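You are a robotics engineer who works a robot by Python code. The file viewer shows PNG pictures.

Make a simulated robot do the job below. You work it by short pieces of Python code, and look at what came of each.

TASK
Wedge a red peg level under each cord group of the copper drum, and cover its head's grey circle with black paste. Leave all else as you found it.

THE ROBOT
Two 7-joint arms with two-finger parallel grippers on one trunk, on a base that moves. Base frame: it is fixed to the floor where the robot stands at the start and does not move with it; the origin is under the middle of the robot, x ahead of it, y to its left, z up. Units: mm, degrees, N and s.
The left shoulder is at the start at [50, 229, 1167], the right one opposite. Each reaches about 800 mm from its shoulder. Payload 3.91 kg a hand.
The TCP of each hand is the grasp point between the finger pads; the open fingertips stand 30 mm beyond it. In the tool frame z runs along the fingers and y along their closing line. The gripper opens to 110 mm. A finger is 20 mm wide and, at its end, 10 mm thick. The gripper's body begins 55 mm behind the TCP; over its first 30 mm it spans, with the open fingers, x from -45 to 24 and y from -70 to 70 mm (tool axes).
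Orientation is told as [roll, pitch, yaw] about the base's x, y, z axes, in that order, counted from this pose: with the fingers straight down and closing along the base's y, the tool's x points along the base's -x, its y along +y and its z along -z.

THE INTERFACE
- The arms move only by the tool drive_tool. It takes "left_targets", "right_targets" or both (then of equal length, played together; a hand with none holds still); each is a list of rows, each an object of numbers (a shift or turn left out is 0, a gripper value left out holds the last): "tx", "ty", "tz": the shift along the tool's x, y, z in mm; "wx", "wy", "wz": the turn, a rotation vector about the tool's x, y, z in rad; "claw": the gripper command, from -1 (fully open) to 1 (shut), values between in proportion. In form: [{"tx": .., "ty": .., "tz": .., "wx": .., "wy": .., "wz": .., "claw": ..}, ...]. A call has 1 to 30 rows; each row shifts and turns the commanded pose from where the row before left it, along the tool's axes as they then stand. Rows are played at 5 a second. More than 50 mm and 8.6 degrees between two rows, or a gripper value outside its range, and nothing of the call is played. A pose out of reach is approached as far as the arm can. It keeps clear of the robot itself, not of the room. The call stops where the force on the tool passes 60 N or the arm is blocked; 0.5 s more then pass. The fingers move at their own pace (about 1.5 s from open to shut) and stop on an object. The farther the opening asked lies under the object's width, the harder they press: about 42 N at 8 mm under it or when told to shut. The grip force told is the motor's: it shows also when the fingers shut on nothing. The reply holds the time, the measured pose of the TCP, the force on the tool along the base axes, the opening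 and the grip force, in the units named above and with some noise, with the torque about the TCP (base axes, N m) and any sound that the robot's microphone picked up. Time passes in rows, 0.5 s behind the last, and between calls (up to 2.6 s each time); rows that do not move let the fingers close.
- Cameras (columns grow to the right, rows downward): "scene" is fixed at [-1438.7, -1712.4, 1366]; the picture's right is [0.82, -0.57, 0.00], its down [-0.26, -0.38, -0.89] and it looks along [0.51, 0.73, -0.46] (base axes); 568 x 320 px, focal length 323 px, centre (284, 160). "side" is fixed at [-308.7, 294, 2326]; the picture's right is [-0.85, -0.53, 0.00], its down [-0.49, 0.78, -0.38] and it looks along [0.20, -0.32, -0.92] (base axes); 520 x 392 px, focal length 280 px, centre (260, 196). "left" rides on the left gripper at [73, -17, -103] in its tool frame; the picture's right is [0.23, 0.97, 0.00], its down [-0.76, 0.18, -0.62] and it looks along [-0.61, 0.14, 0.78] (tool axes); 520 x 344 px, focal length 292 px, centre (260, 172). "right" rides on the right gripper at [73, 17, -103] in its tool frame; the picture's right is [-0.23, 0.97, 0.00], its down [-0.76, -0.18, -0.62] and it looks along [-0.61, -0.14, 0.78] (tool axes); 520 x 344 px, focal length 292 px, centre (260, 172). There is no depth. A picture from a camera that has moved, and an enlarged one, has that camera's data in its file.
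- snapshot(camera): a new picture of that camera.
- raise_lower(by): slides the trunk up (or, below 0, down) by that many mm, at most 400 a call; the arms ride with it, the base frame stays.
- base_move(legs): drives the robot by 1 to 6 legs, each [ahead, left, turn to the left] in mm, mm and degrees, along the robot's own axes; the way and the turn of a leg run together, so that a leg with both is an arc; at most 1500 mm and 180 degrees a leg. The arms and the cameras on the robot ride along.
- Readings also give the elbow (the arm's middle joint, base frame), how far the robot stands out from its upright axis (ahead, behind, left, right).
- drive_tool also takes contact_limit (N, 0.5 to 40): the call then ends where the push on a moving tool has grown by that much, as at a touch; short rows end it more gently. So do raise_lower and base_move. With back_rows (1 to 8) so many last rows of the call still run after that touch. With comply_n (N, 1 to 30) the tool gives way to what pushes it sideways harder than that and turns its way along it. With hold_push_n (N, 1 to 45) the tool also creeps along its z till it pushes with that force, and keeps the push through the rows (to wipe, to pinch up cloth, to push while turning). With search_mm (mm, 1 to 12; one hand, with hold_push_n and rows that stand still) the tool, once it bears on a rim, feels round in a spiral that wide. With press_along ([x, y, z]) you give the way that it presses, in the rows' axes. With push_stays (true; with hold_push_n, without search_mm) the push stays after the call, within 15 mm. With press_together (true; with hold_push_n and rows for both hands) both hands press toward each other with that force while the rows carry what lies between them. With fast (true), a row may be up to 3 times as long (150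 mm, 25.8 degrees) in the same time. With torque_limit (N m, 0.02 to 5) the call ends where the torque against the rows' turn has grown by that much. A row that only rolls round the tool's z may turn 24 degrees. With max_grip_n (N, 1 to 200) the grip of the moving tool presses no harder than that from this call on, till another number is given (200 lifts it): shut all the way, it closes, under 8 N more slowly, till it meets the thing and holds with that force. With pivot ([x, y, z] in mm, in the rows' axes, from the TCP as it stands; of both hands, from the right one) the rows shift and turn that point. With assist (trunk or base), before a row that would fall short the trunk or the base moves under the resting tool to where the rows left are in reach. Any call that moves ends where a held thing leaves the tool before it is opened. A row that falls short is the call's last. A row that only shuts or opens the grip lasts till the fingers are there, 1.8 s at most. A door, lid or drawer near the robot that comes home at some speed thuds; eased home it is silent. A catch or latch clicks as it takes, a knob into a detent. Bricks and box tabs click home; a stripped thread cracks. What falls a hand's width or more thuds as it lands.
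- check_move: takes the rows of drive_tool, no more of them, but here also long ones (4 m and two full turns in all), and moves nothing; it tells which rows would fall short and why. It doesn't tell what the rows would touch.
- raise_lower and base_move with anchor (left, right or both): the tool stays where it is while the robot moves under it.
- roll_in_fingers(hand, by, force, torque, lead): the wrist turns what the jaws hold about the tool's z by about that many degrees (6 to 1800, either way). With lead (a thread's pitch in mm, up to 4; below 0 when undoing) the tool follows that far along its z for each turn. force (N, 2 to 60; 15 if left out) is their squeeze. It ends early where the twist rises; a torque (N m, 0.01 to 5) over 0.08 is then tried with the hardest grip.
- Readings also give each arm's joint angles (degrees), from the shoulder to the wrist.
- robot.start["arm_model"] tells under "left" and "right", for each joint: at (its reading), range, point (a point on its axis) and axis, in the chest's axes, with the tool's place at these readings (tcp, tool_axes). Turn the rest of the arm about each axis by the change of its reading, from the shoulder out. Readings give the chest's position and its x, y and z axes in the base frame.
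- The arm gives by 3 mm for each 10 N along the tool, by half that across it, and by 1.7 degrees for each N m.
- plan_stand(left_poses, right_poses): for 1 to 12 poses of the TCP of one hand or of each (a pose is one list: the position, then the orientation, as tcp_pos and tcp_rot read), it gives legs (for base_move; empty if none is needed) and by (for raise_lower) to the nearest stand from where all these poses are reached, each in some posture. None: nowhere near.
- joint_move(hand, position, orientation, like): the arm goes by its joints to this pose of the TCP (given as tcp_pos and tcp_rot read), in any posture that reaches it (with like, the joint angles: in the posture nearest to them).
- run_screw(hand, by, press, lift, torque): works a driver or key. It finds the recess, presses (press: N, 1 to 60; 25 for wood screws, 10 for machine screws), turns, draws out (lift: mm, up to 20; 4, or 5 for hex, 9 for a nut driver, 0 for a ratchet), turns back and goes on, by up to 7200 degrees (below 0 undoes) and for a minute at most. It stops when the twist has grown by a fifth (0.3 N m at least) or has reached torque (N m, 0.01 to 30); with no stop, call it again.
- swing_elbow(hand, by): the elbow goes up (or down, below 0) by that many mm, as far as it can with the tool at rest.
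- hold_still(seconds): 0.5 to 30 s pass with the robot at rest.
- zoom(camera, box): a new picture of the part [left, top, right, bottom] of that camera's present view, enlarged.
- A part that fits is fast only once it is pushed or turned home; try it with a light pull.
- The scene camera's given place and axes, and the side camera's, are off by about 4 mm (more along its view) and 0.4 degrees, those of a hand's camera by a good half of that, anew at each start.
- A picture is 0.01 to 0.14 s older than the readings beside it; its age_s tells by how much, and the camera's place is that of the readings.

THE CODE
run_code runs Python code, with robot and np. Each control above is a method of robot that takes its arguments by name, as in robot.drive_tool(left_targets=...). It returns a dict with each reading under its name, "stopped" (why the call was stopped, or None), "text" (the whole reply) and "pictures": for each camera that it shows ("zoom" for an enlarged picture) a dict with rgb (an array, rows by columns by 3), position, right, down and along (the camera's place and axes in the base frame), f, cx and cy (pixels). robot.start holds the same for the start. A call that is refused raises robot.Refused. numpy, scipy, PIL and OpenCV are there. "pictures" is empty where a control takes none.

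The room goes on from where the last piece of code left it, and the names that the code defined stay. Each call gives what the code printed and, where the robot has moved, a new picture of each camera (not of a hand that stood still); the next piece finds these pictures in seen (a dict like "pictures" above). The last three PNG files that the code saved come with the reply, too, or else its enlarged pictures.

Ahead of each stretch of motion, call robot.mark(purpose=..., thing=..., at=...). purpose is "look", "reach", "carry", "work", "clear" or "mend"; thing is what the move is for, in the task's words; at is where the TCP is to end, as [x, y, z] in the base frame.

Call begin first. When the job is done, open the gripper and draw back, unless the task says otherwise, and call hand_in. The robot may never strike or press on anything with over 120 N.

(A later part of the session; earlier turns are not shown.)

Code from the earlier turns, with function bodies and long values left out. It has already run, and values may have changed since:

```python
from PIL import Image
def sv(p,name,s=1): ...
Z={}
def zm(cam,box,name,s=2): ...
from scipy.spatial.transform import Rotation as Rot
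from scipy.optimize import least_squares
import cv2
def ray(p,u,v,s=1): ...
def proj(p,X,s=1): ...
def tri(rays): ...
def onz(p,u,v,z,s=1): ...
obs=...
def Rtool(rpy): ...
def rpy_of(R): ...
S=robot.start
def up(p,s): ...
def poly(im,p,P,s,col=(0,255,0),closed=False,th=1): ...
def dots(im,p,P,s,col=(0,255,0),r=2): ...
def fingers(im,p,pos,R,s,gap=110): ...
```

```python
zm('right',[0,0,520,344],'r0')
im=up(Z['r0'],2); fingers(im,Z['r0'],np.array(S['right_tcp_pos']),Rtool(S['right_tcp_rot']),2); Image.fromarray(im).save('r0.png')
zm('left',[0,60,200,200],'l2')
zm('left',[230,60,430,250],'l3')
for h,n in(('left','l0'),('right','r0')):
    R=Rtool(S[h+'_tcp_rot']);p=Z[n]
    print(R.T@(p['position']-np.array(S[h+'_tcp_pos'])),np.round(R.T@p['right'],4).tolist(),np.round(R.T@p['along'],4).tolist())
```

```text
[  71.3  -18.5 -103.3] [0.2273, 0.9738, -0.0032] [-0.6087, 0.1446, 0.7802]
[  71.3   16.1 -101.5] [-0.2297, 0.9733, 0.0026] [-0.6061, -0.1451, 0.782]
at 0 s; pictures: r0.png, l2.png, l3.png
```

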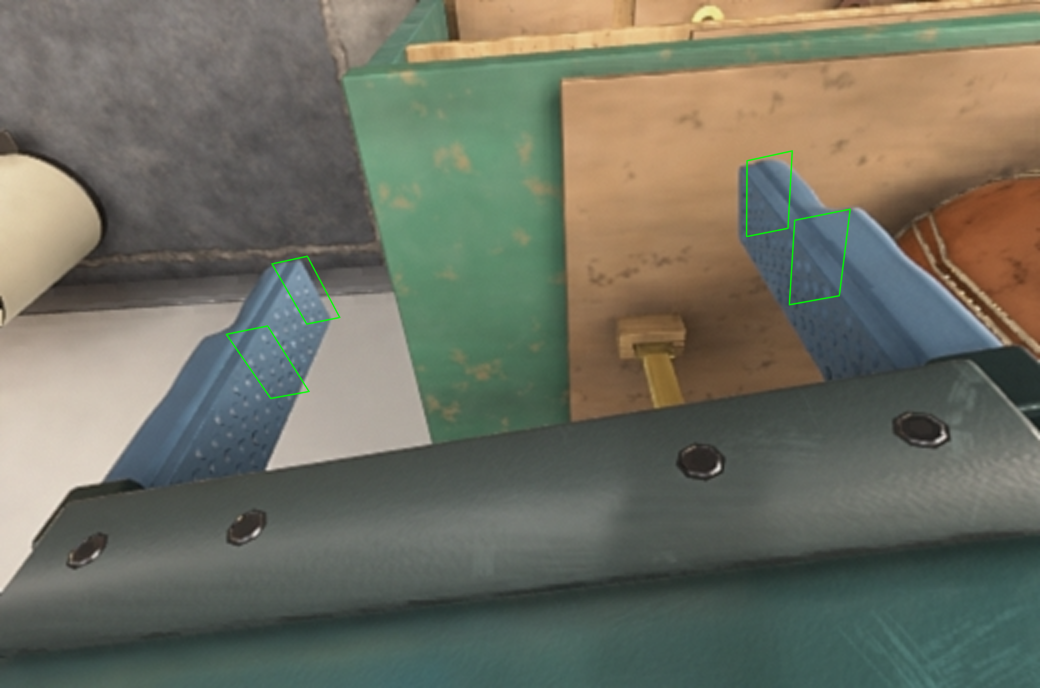

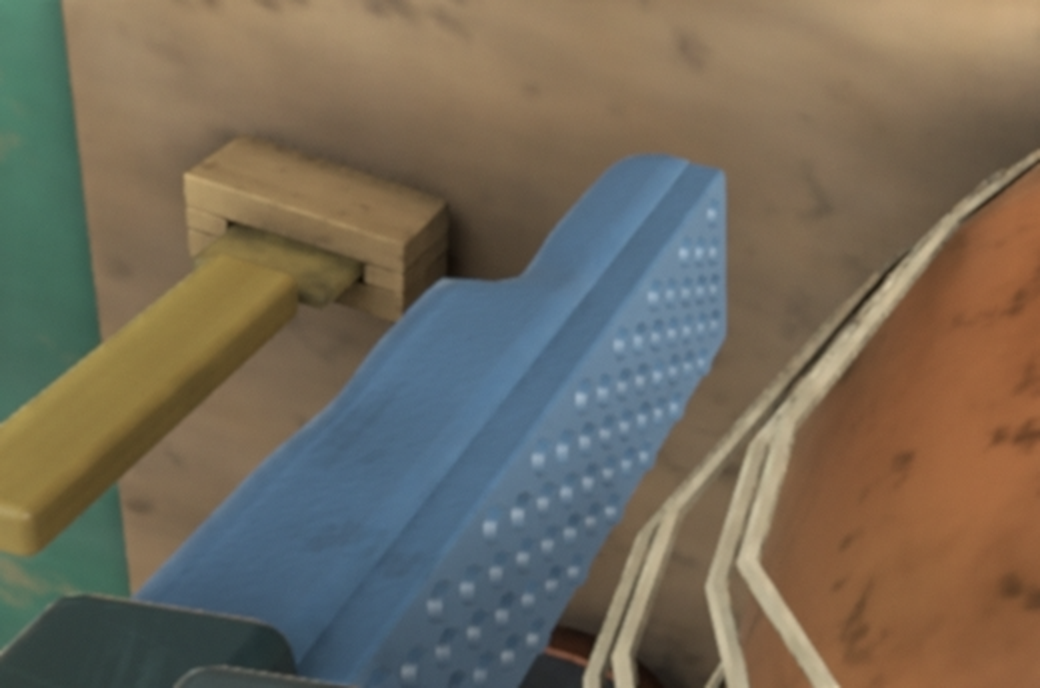

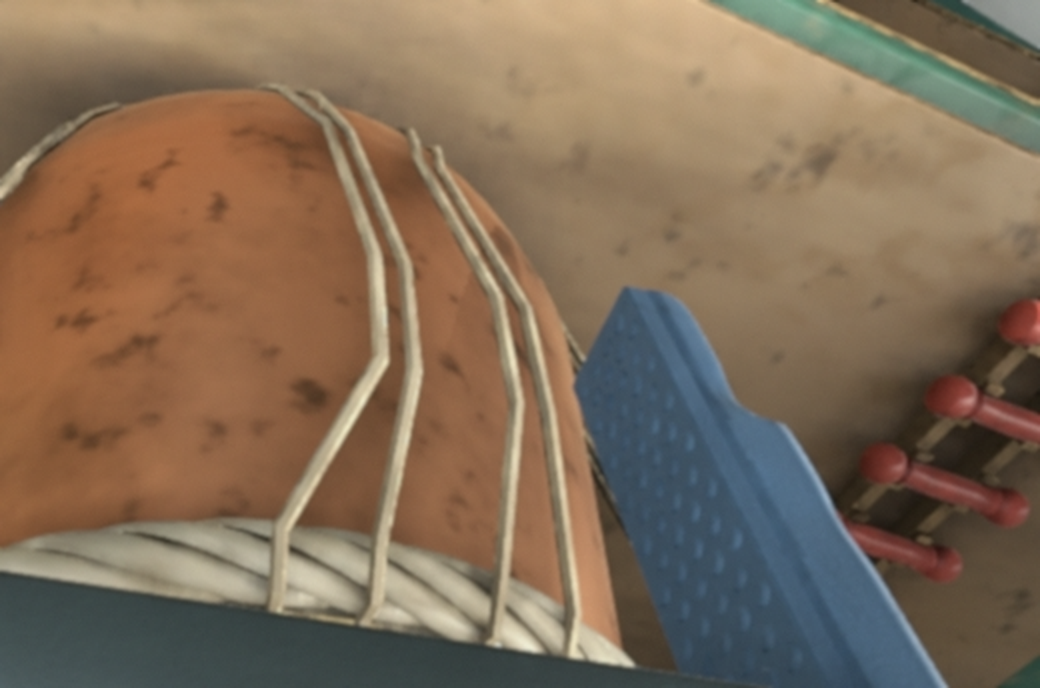

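```python
camof={}
for n in Z: camof[n]={'s':'scene','o':'side','l':'left','r':'right','a':'side','b':'side','c':'side'}[n[0]]
COR={c:np.zeros(6) for c in['scene','side','left','right']}
def corr(p,c):
    M=np.array([p['right'],p['down'],p['along']]).T
    M2=M@Rot.from_rotvec(np.radians(c[3:])).as_matrix()
    q=dict(p);q['position']=np.array(p['position'])+M@c[:3];q['right'],q['down'],q['along']=M2.T
    return q
def C(n): return corr(Z[n],COR[camof[n]])
TP={'left':np.array([480.8,-5.3,1068.4]),'right':np.array([379,-295.3,1106.6])}
R0=np.diag([-1.,1,-1])
# nominal hand cameras from the averaged pose
for n in Z:
    if camof[n] in TP:
        h=camof[n];sg=-1 if h=='left' else 1
        Z[n]['position']=TP[h]+R0@np.array([73,17*sg,-103])
known=[('left',(10,-55,30),'l2',(724,172)),('left',(-10,-55,30),'l2',(726,336)),('left',(10,55,30),'l1',(190,156)),('left',(-10,55,30),'l1',(115,297)),
('right',(10,-55,30),'r0',(302,261)),('right',(-10,-55,30),'r0',(331,316)),('right',(10,55,30),'r0',(739,168)),('right',(-10,55,30),'r0',(740,236)),
('right',(10,-55,30),'sf',(956,583)),('right',(10,55,30),'sf',(588,531)),('right',(-10,55,30),'sf',(648,528)),
('left',(10,55,30),'sf',(20,530)),('left',(-10,55,30),'sf',(72,528)),('left',(10,-55,30),'sf',(320,576)),
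('right',(10,55,30),'of',(847,370)),('left',(10,55,30),'od',(684,540))]
scr=[('left',-1,'l0',(123,457)),('left',-2,'l0',(323,484)),('left',2,'l0',(739,542)),('left',1,'l0',(888,563)),
('right',-1,'r0',(87,550)),('right',-2,'r0',(246,526)),('right',2,'r0',(701,461)),('right',1,'r0',(921,429)),
('right',1,'sf',(644,141)),('right',2,'sf',(711,148)),('right',-2,'sf',(877,165)),('right',-1,'sf',(946,171)),
('left',-2,'sf',(243,208)),('left',-1,'sf',(299,215)),('left',2,'sf',(106,193)),
('right',1,'of',(850,233)),('right',2,'of',(881,194)),('left',1,'od',(648,433)),('left',2,'od',(680,394)),('left',-1,'od',(795,261))]
obs['blk_nr_top']={'ot':(899,464),'st':(503,560),'r1':(335,358),'l2':(185,175)}
obs['blk_nl_top']={'ot':(775,573),'st':(381,532),'r1':(536,347),'l2':(405,238)}
obs['blk_nl_bot']={'ot':(798,615),'st':(366,604),'r1':(517,292),'l2':(446,201)}
obs['blk_nr_bot']={'ot':(918,511),'r1':(326,304),'l2':(240,138)}
obs['brd_nr']={'of':(921,608),'r0':(562,80),'c':(600,556)}
names=list(obs)
X0=np.array([tri([ray(Z[c],*uv,2) for c,uv in obs[k].items()])[0] for k in names if k!='brd_nr'])
zm('scene',[320,15,440,95],'sw');camof['sw']='scene'; obs['brd_nr']['sw']=obs['brd_nr'].pop('c')
X0=np.array([tri([ray(Z[c],*uv,2) for c,uv in obs[k].items()])[0] for k in names])
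cams=list(COR)
def perp(p,X,uv):
    d=np.linalg.norm(X-p['position'])
    return (proj(p,X)-np.array(uv)/2)/p['f']*((X-p['position'])@p['along'])
def res(x):
    cc={c:x[6*i:6*i+6] for i,c in enumerate(cams)}; sx,y1,y2,sz=x[24:28]; X=x[28:].reshape(-1,3)
    P={n:corr(Z[n],cc[camof[n]]) for n in Z}; r=[]
    for c in cams:
        k=1 if c in('scene','side') else .6
        r+=list(cc[c]/(k*np.array([4,4,6,.4,.4,.4])))
    for k,Xi in zip(names,X):
        for n,uv in obs[k].items(): r+=list(perp(P[n],Xi,uv)/0.7)
    for h,t,n,uv in known: r+=list(perp(P[n],TP[h]+R0@np.array(t),uv)/0.8)
    for h,k,n,uv in scr: r+=list(perp(P[n],TP[h]+R0@np.array([sx,np.sign(k)*(y1 if abs(k)==1 else y2),sz]),uv)/(0.25 if n in('l0','r0') else .6))
    return np.array(r)
sol=least_squares(res,np.r_[np.zeros(24),24,50,25,-65,X0.ravel()],loss='soft_l1')
x=sol.x
for i,c in enumerate(cams): COR[c]=x[6*i:6*i+6]; print(c,np.round(COR[c],2).tolist())
print(x[24:28]); PT=dict(zip(names,x[28:].reshape(-1,3)))
for k in PT: print(k,PT[k])
print(np.abs(sol.fun).max(),np.sqrt((sol.fun**2).mean())); print(sol.fun)
```

```text
scene [1.57, 1.31, -7.5, -0.18, 0.08, 0.03]
side [0.77, 1.4, 1.58, 0.07, -0.14, -0.01]
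left [2.46, -3.39, -4.94, 0.21, 0.0, 0.01]
right [1.21, 0.44, 1.27, 0.16, 0.1, -0.15]
[ 23.2  45.8  25.1 -63.7]
p1r [567.6 342.2 809.6]
p1l [577.2 414.2 812.3]
p2r [609.  335.7 809.6]
p2l [618.6 407.7 812.3]
p3r [650.3 329.5 809.4]
p3l [659.9 401.2 812.3]
p4l [701.5 394.9 812.1]
p4r [691.8 323.1 809.6]
p5r [732.9 316.7 810. ]
p5l [743.2 388.9 811.8]
p6r [774.6 310.4 809.3]
p6l [785.  382.3 811.5]
htop [ 633.  -238.7  939.8]
blk_nr_top [ 618.7 -263.6  817.7]
blk_nl_top [ 626.2 -210.4  817.1]
blk_nl_bot [ 625.7 -210.2  792.4]
blk_nr_bot [ 618.1 -262.6  792.7]
brd_nr [ 416.7 -274.6  789.7]
3.562240012814636 0.694339498724127
[ 0.4  0.3 -1.2 -0.5  0.2  0.1  0.2  0.4  0.3  0.2 -0.4 -0.   1.  -1.4 -1.4  0.9  0.   0.   0.5  0.2  0.4  0.6  0.4 -0.6 -0.2 -0.1 -0.   0.1  0.
 -0.2 -0.3 -0.4 -0.2 -0.1 -0.2 -0.3  0.3 -0.1 -0.  -0.   0.3  0.2 -0.1  0.1  0.1  0.1 -0.1 -0.1  0.7 -0.1 -0.1 -0.6  0.1  0.5  0.3  0.2  0.2  0.4
  0.7  0.1 -0.1  0.1  0.1  0.3  0.1 -0.1 -0.1 -0.3 -0.3  0.1 -0.1 -0.3 -0.3  0.1  0.   0.1  0.1 -0.  -0.  -0.  -0.   0.   0.   0.2  0.2 -0.1  0.1
  0.8  0.6 -0.3 -0.6 -0.4 -3.6  1.  -0.1  0.6 -0.6 -0.2  0.2  0.6  0.2 -0.2 -0.1 -0.9 -0.3  1.5 -0.3  0.5  1.4 -0.5 -0.  -0.9  0.  -0.1 -0.6 -1.3
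  0.1 -0.3  0.3 -0.9  1.2 -0.5  0.5  1.4 -1.   0.2  0.8 -0.6  0.7  0.5 -1.  -0.9 -1.5  0.5 -0.1 -0.9  1.   1.1 -0.5 -0.9 -0.9  1.2 -1.  -0.3  3.5
  0.2  0.9 -0.8  0.8  0.3 -0.4 -0.9 -2.2 -0.3  2.2  1.   1.3 -1.4  0.1 -0.5 -0.   0.   0.3  0.3 -0.2  0.2 -0.1 -0.1  0.   0.3 -0.1 -0.   0.3 -0.
  0.5  0.3  0.3  0.1  0.3 -0.1  0.7  0.3 -1.3  0.2 -0.7 -0.1 -0.9  0.2 -0.6 -0.2  0.3  0.2 -1.1 -0.3  0.3 -0.2 -0.2  1.2]
at 0 s; pictures: sw.png
```

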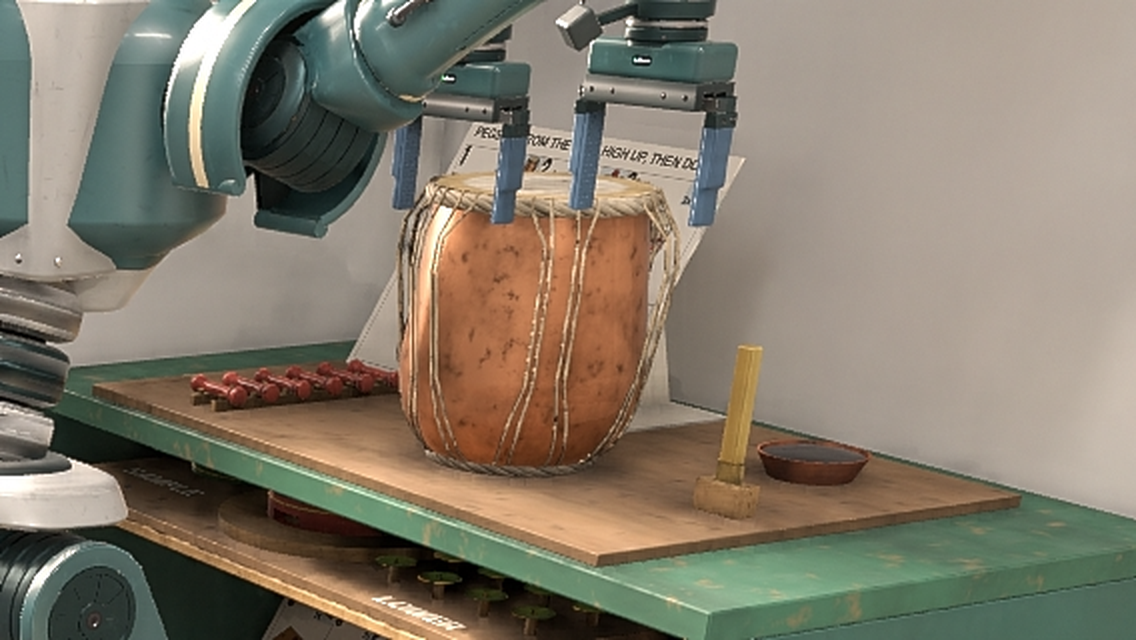

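```python
def zm(cam,box,name,s=2,save=True):
    z=robot.zoom(camera=cam,box=[float(b) for b in box]); p=z['pictures']['zoom']; Z[name]=p; camof[name]=cam
    if save: Image.fromarray(up(p,s)).save(name+'.png')
    return p
zm('scene',[357,35,397,57.5],'s1',2.5)
zm('scene',[357,54,397,76.5],'s2',2.5)
zm('side',[110,138,160,175.7],'o1',2.5)
```

```text
at 0 s; pictures: s1.png, s2.png, o1.png
```

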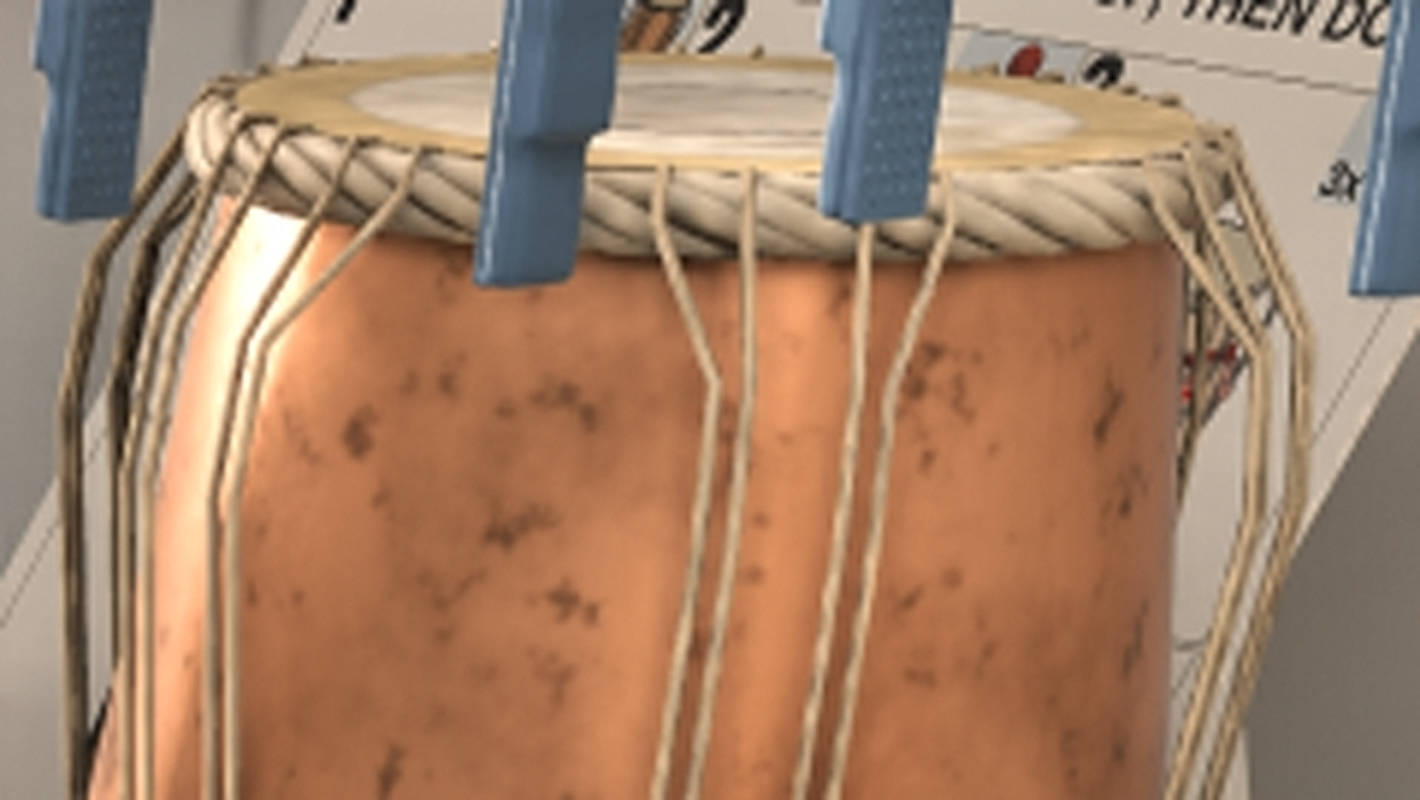

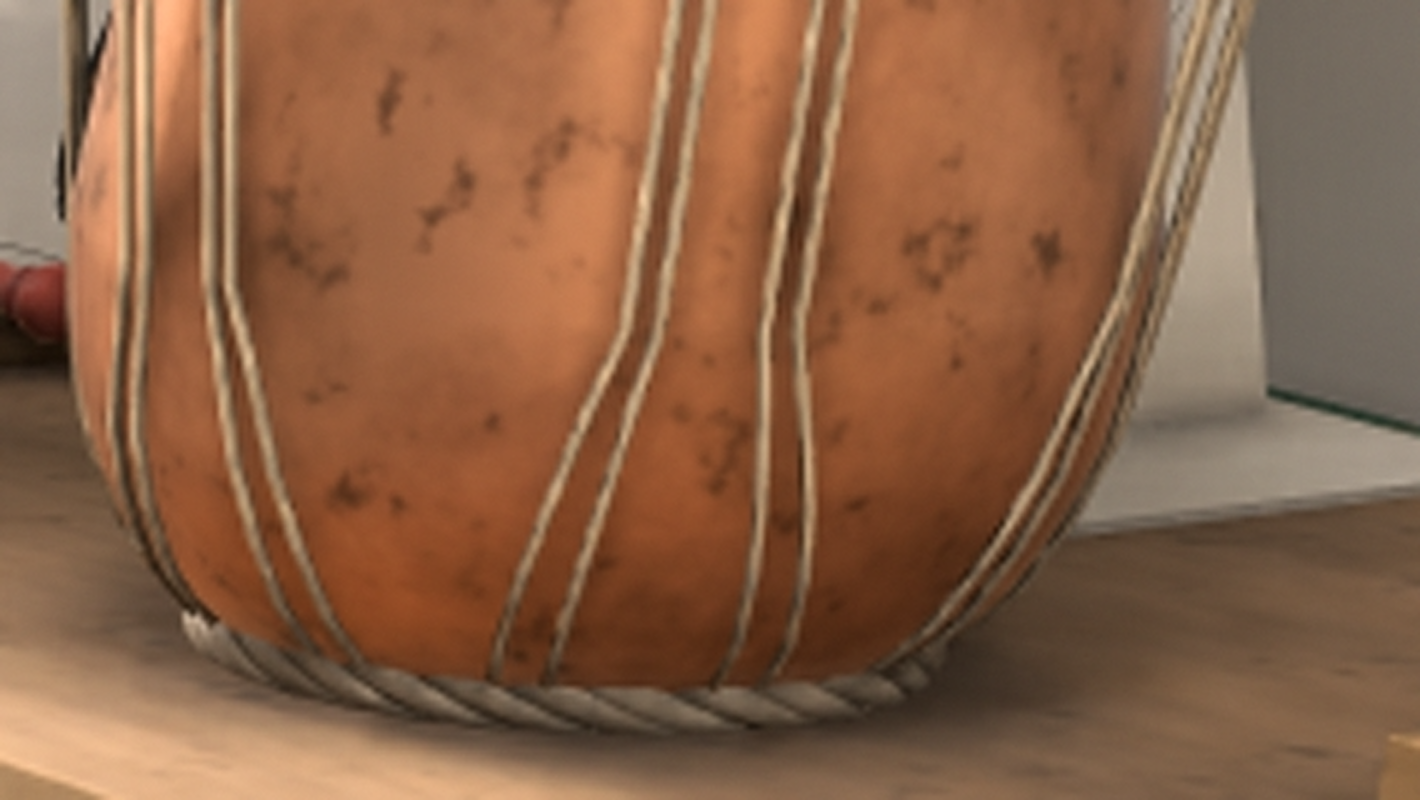

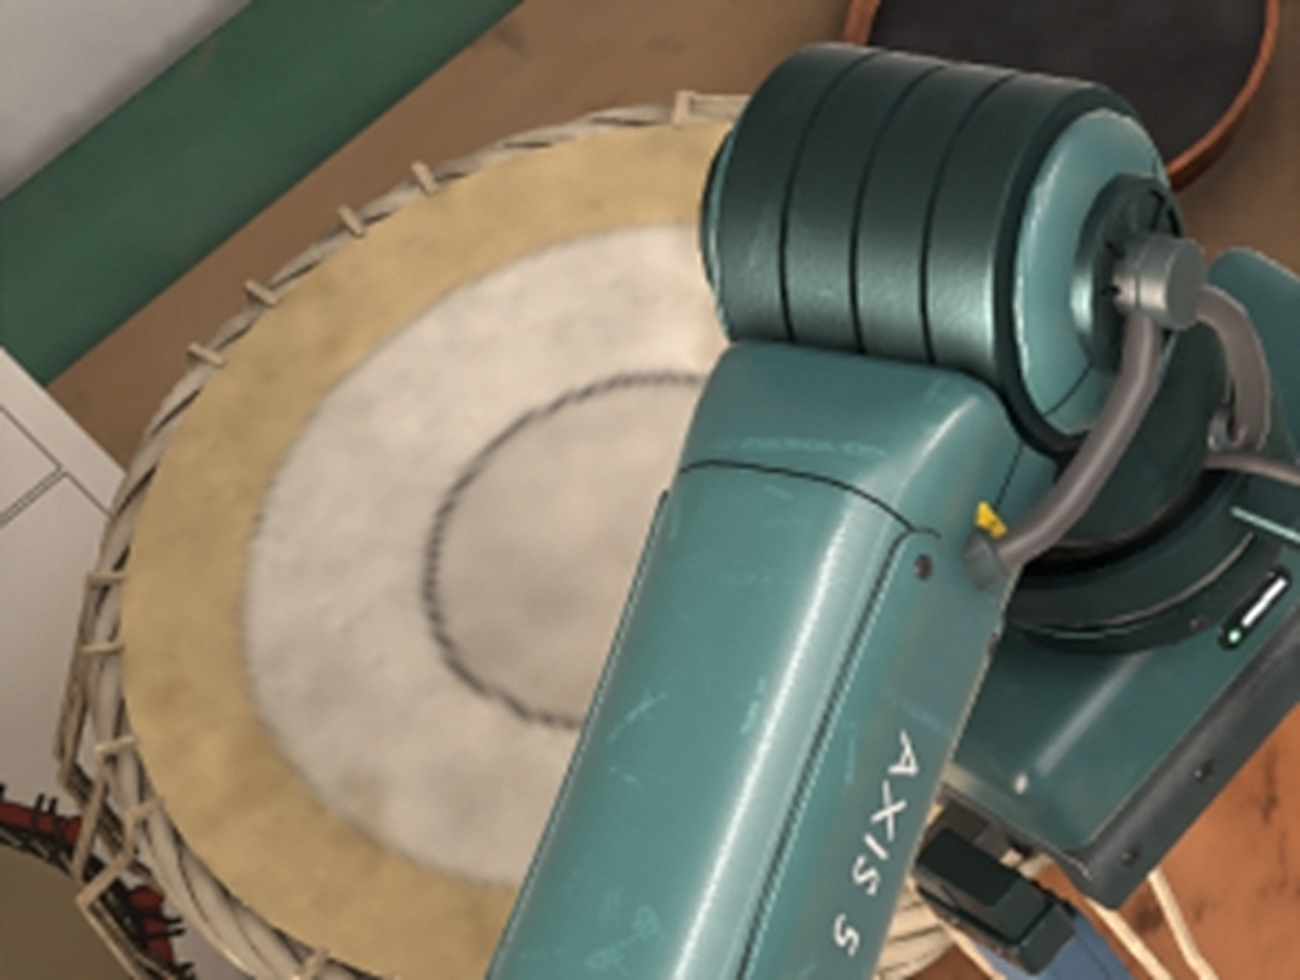

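```python
co=[]
def add(n,s,g,lev,d):
    for k,uv in d.items(): co.append((n,s,g,lev,k,uv))
add('s1',2.5,0,0,{0:(243,120),1:(282,127),2:(355,141),3:(417,150)})
add('s1',2.5,1,0,{0:(664,168),1:(749,170),3:(945,173)})
add('s1',2.5,2,0,{0:(1150,160),1:(1187,150)})
add('o1',2.5,3,0,{3:(197,350),2:(253,288),1:(345,210),0:(420,168)})
add('o1',2.5,4,0,{0:(93,580),1:(86,650),2:(103,750),3:(138,815)})
add('o1',2.5,2,0,{3:(682,97)})
add('l3',2,0,0,{3:(275,610),2:(368,620),1:(493,642),0:(569,655)})
add('s1',2.5,0,1,{2:(245,345),3:(266,347)})
add('s1',2.5,1,1,{0:(713,383),1:(747,388),2:(857,392),3:(893,390)})
add('s1',2.5,2,1,{0:(1255,355),2:(1296,335),3:(1308,332)})
add('l3',2,0,1,{3:(381,360),2:(414,372),1:(517,405),0:(549,415)})
add('l2',2,1,1,{0:(747,560),1:(715,588),2:(622,660),3:(595,675)})
add('s1',2.5,0,2,{2:(215,495),3:(232,500)})
add('s1',2.5,2,2,{0:(1247,508),3:(1302,490)})
add('l3',2,0,2,{3:(375,255),2:(405,268),1:(497,295),0:(525,308)})
add('l2',2,1,2,{0:(783,432),1:(757,447),2:(668,515),3:(645,535)})
add('s2',2.5,0,3,{2:(212,290),3:(232,295)})
add('s2',2.5,1,3,{0:(627,335),1:(660,335),2:(768,330),3:(800,330)})
add('l3',2,0,3,{3:(328,125),2:(350,130),1:(420,165),0:(440,175)})
rings=[('o1',2.5,0,[(122,590),(135,520),(180,410),(290,290),(400,210),(520,155),(650,127),(125,690),(160,800),(250,910),(400,978)]),
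('o1',2.5,1,[(247,600),(270,480),(350,370),(470,280),(600,232),(690,225),(265,730),(350,830),(480,883)]),
('o1',2.5,2,[(430,570),(450,500),(520,420),(600,385),(680,378),(445,650),(490,695),(560,722)])]
def er(a): a=np.radians(a); return np.array([np.cos(a),np.sin(a),0])
def et(a): a=np.radians(a); return np.array([-np.sin(a),np.cos(a),0])
ez=np.array([0,0,1.])
def cordpt(x,g,lev,k):
    r,z,t1,t2=x[3+4*lev:7+4*lev]; a=x[2]+60*g; t=[-t2,-t1,t1,t2][k]
    if lev in(0,3): r=np.sqrt(r*r-t*t)
    return np.array([x[0],x[1],z])+r*er(a)+t*et(a)
CC={n:C(n) for n in Z}
def res2(x):
    r=[]
    for n,s,g,lev,k,uv in co: r+=list(perp(CC[n],cordpt(x,g,lev,k),np.array(uv)*2/s))
    for n,s,i,P in rings:
        for uv in P: r.append(np.linalg.norm(onz(CC[n],*uv,x[19],s)[:2]-x[:2])-x[20+i])
    return np.array(r)
x0=np.r_[650,10,170,110,1040,8,20,125,1000,8,13,128,975,8,13,125,880,8,13,1040,105,80,40]
s2=least_squares(res2,x0,loss='soft_l1');DM=s2.x
print(DM[:3]);print(DM[3:19].reshape(4,4));print(DM[19:]);print(s2.fun)
# shell silhouette
def sil(n,s,uv):
    o,d=ray(CC[n],*uv,s); c=DM[:2]; t=((c-o[:2])@d[:2])/(d[:2]@d[:2]); X=o+t*d
    return np.array([X[2],np.linalg.norm(X[:2]-c)])
for uv in[(1183,260),(1180,400),(1177,520),(1173,650),(1168,780)]: print('R',sil('s1',2.5,uv))
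for uv in[(220,205),(188,330),(160,470),(112,690),(92,770)]: print('L',sil('s1',2.5,uv))
for uv in[(85,130),(70,230),(70,330),(85,440),(125,520),(180,600),(183,625)]: print('L',sil('s2',2.5,uv))
```

```text
code11:32: RuntimeWarning: invalid value encountered in sqrt
  if lev in(0,3): r=np.sqrt(r*r-t*t)
[639.8  24.1 171.1]
[[ 106.7 1051.5   12.    28.4]
 [ 129.2 1012.8   11.2   18.3]
 [ 133.1  981.8   11.2   17.7]
 [ 120.3  885.1   11.5   18.2]]
[1051.   100.6   76.7   40. ]
[ 0.6 -0.3  0.2  0.3  0.1  0.2  0.2  0.   0.2  0.3 -0.1  0.4 -0.3 -0.2 -1.4 -0.7 -0.8 -0.1 -0.4 -0.1 -0.6 -0.  -0.2  0.4 -0.4  0.2 -0.2 -0.8  0.1
 -0.2 -0.  -0.1 -1.5 -0.1 -0.6  0.   0.2 -3.6  0.6 -3.2  0.1 -1.2 -1.   2.3 -0.3 -0.8 -0.2 -0.3  0.1  0.3  0.2 -0.7  0.2 -1.3 -0.1 -0.8 -0.   0.2
  0.5  0.8  0.1  0.6 -0.5 -0.4 -0.4 -0.5 -0.3 -0.2 -0.4 -0.   0.5  0.3  0.6 -0.4  0.3 -0.7  0.1  0.2 -0.6  0.1 -0.1 -0.   1.   0.7  0.3 -0.2  0.3
  0.4 -0.1 -0.1  0.2  1.3 -0.1  0.6  0.2 -0.9  0.1  0.1  0.4  0.1  0.2 -0.  -0.  -1.6  0.5 -1.6 -0.4 -0.6 -0.6 -0.3 -0.2  1.1 -0.4  1.  -0.8 -0.1
 -0.7  0.1 -0.4 -2.  -0.7 -2.   0.   0.4  1.4 -0.4 -0.3 -0.1 -0.2 -0.3  0.   0.6 -0.6 -1.1  0.5 -0.2 -0.1  0.1 -0.7  0.5  0.6  0.1 -0.4 -0.   0.7
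  0.2 -0.1  0.2 -0.2 -0.2]
R [1024.4  101.1]
R [996.  104.7]
R [971.4 107.6]
R [944.6 110.7]
R [917.4 113.7]
L [1028.7  101.3]
L [1002.7  105.3]
L [973.3 108.1]
L [926.4 113.4]
L [909.1 115.9]
L [901.7 116.7]
L [879.9 117.7]
L [858.1 115.4]
L [834.1 109.5]
L [816.7  98.8]
L [799.4  84.7]
L [793.9  83.4]
at 0 s; pictures: none, as the robot has not moved
```

```python
zm('side',[0,80,280,300],'ow',2.5)
zm('scene',[260,0,480,200],'sx',2.5)
zm('side',[15,125,135,225],'os',2)
```

```text
at 0 s; pictures: ow.png, sx.png, os.png
```

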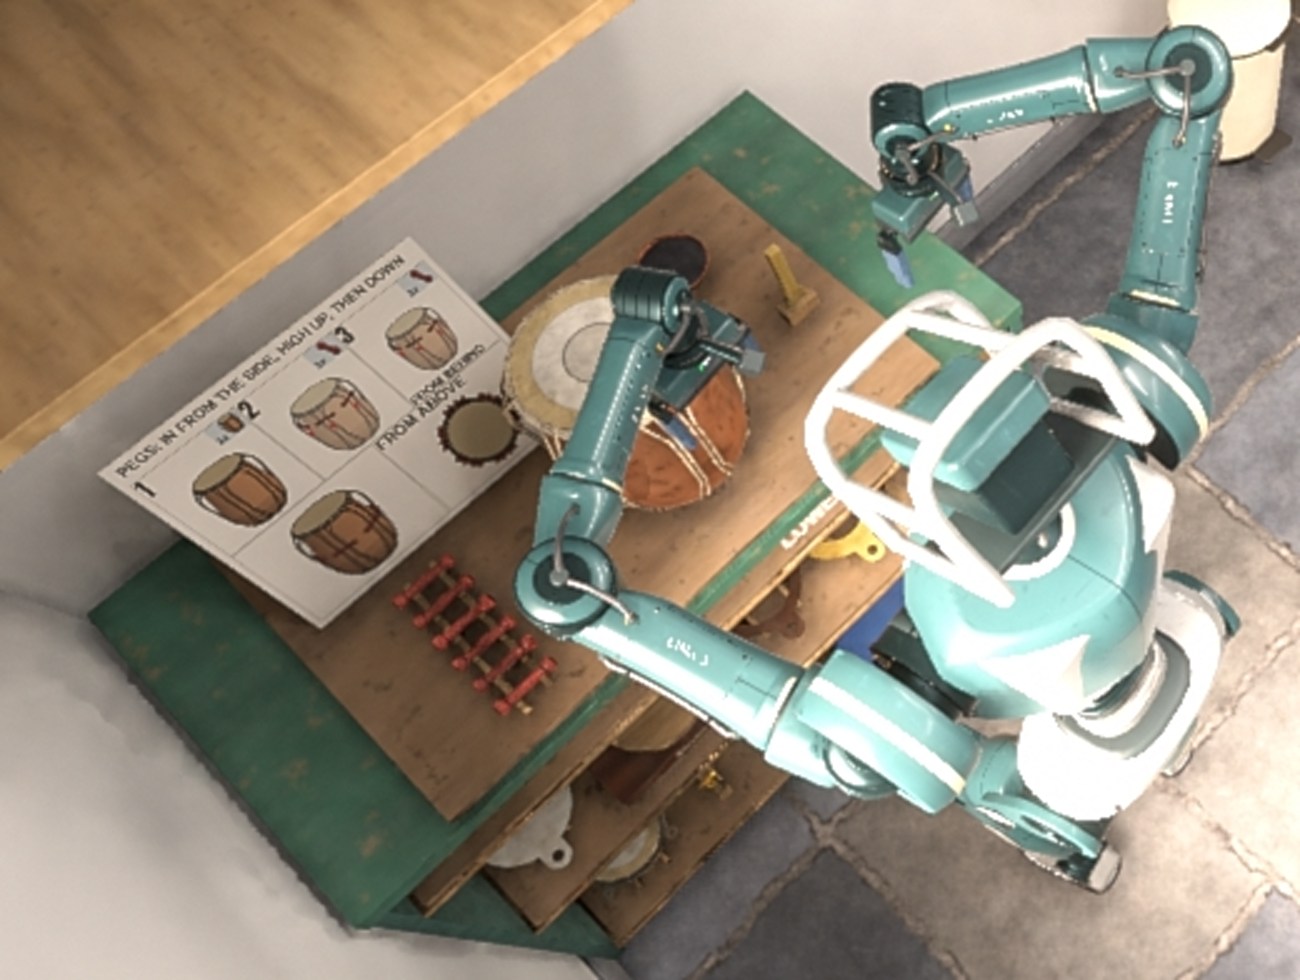

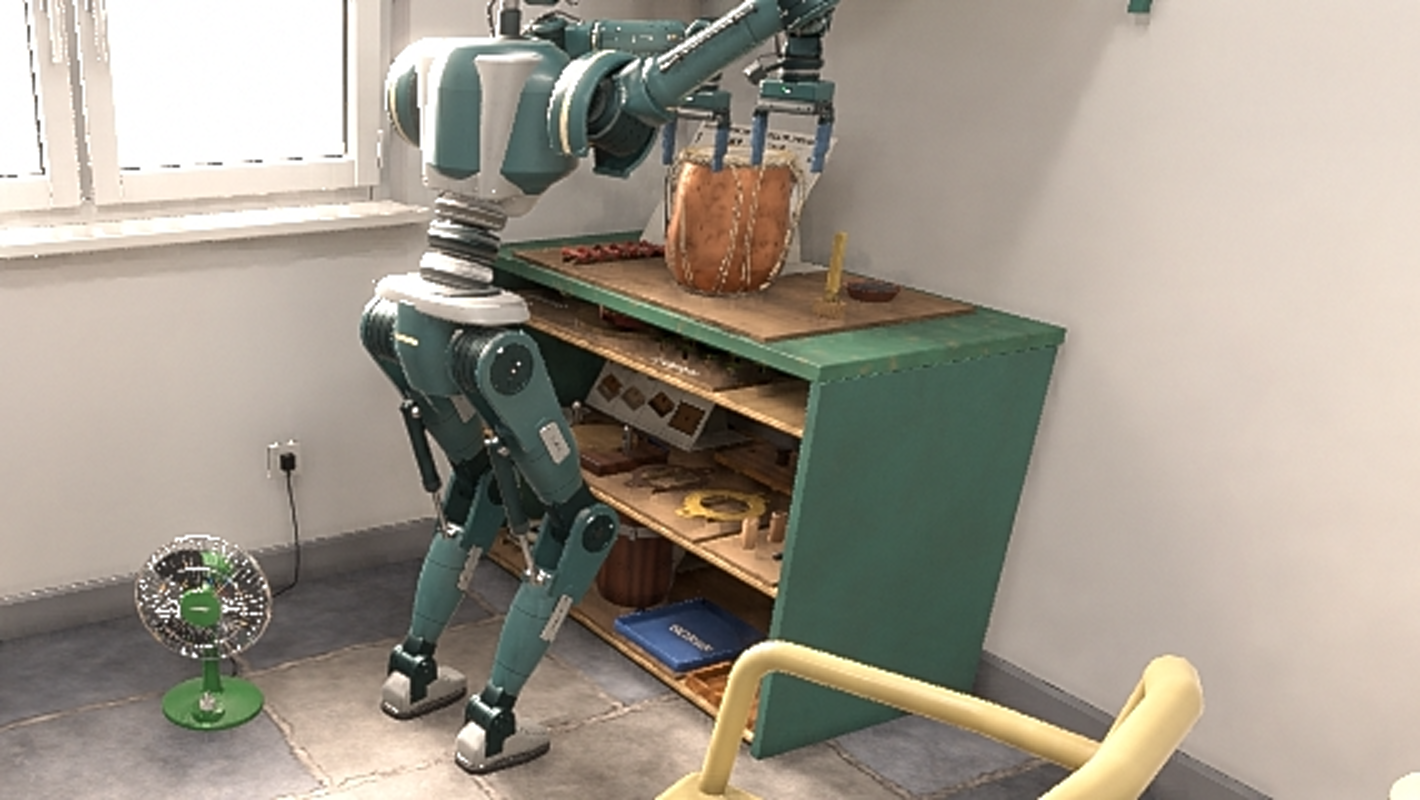

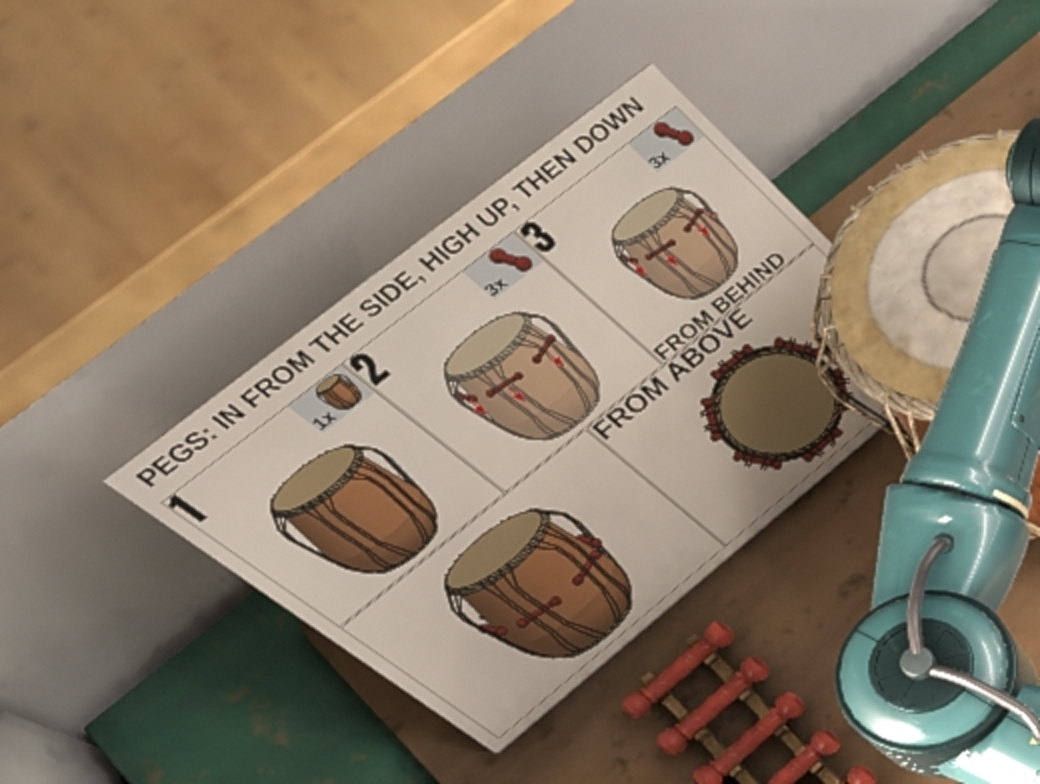

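```python
D0=np.array([DM[0],DM[1],0]); U=er(351.2); V=et(351.2)
def uv_(X): X=np.asarray(X)-D0; return np.array([X@U,X@V,X[2]])
def T(*o):
    X,e=tri([ray(C(n),u,v,s) for n,s,u,v in o]); return X,uv_(X),e
print('sheet TR',*T(('os',2,652,64),('sw',2,746,158)))
print('sheet TL',*T(('os',2,104,481),('sd',2,466,29)))
print('sheet BL',*T(('os',2,500,752),('sp',2,549,357)))
print('bench FR',*T(('ow',2.5,1020,298),('sw',2,709,612),('r0',2,343,78)))
print('bench BR',*T(('ow',2.5,746,90),('sx',2.5,1065,329)))
for n,q in(('FL',(355,925)),('BL',(89,613))): X=onz(C('ow'),*q,783,2.5);print(n,X,uv_(X))
print('board BR',*T(('of',2,212,31),('sw',2,1020,494)))
X=onz(C('ow'),450,819,791,2.5);print('board FL',X,uv_(X))
for q in[(190,402),(458,368)]: X=onz(C('st'),*q,793,2);print('sheet foot',X,uv_(X))
print('dish',*T(('of',2,141,318),('st',2,691,458)))
for zz in(1450,1550,1650):
    for q in[(0,470),(633,0)]: X=onz(C('ow'),*q,zz,2.5);print('shelf',zz,uv_(X))
o,d=ray(C('sx'),1138,10,2.5); t=(350-(o-D0)@U)/(d@U); print('bracket',uv_(o+t*d))
def ony(p,u,v,y,s):
    o,d=ray(p,u,v,s); return o+d*(y-o[1])/d[1]
print('toe',onz(C('sx'),549,748,0,2.5),onz(C('sx'),466,692,0,2.5),'heel',onz(C('sx'),465,770,0,2.5),onz(C('sx'),390,715,0,2.5))
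for y in(-120,-160,-200): print('knee',ony(C('sx'),597,531,y,2.5),ony(C('sx'),618,525,y,2.5),'hip',ony(C('sx'),509,367,y,2.5))
print('fan',onz(C('sx'),212,705,0,2.5))
```

```text
sheet TR [ 942.2   25.6 1054.8] [ 298.6   47.7 1054.8] [1. 1.]
sheet TL [1004.5  442.7 1053. ] [ 296.4  469.5 1053. ] [2.5 2.5]
sheet BL [853.8 461.9 797. ] [144.5 465.4 797. ] [0.5 0.5]
bench FR [ 383.  -422.3  781.4] [-185.6 -480.4  781.4] [4.6 3.5 1.2]
bench BR [ 966.9 -510.9  776.7] [ 405.  -478.6  776.7] [1.6 1.6]
FL [556.8 702.4 783. ] [-185.9  657.6  783. ]
BL [1136.   611.9  783. ] [400.4 656.8 783. ]
board BR [ 927.1 -352.5  791. ] [ 341.5 -328.2  791. ] [0.3 0.3]
board FL [545.9 551.5 791. ] [-173.6  506.9  791. ]
sheet foot [837.8  41.6 793. ] [192.9  47.6 793. ]
sheet foot [977.4  22.5 793. ] [333.8  50.  793. ]
dish [ 825.5 -191.9  814.4] [ 216.5 -185.   814.4] [0.2 0.2]
shelf 1450 [ -40.2  408.2 1450. ]
shelf 1450 [ -39.9 -219.8 1450. ]
shelf 1550 [-147.7  375.4 1550. ]
shelf 1550 [-147.4 -180.7 1550. ]
shelf 1650 [-255.2  342.6 1650. ]
shelf 1650 [-255.  -141.7 1650. ]
bracket [ 350.  -503.9 1304.2]
toe [  87.9 -154.5    0. ] [ 92.5 111.9   0. ] heel [ -97.3 -121.3    0. ] [-95.5 127.2   0. ]
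knee [ 202.7 -120.   423.1] [ 257.6 -120.   422.3] hip [ -38.  -120.   775.7]
knee [ 161.5 -160.   446.7] [ 215.1 -160.   445.9] hip [ -73.1 -160.   790.5]
knee [ 120.4 -200.   470.3] [ 172.6 -200.   469.6] hip [-108.2 -200.   805.3]
fan [-376.6  372.2    0. ]
at 0 s; pictures: none, as the robot has not moved
```

```python
zm('side',[0,0,260,196],'oh',2.5)
zm('scene',[380,0,568,60],'sh',2)
p=corr(S['pictures']['side'],COR['side'])
for q in[(0,0),(100,0),(0,100)]:
    o,d=ray(p,*q); t=(405-(o-D0)@U)/(d@U); print(q,uv_(o+t*d))
for zz in(1300,1450,1600,1750,1900): print(uv_(onz(p,206,31,zz)),uv_(onz(p,0,187,zz)))
```

```text
(0, 0) [ 405.   -43.  1666.8]
(100, 0) [ 405.  -376.4 1506.3]
(0, 100) [ 405.   222.9 1381. ]
[ 130.  -715.7 1300. ] [ 115.   460.9 1300. ]
[ -32.6 -593.  1450. ] [ -45.3  411.2 1450. ]
[-195.1 -470.4 1600. ] [-205.7  361.5 1600. ]
[-357.7 -347.7 1750. ] [-366.1  311.8 1750. ]
[-520.2 -225.1 1900. ] [-526.4  262.1 1900. ]
at 0 s; pictures: oh.png, sh.png
```

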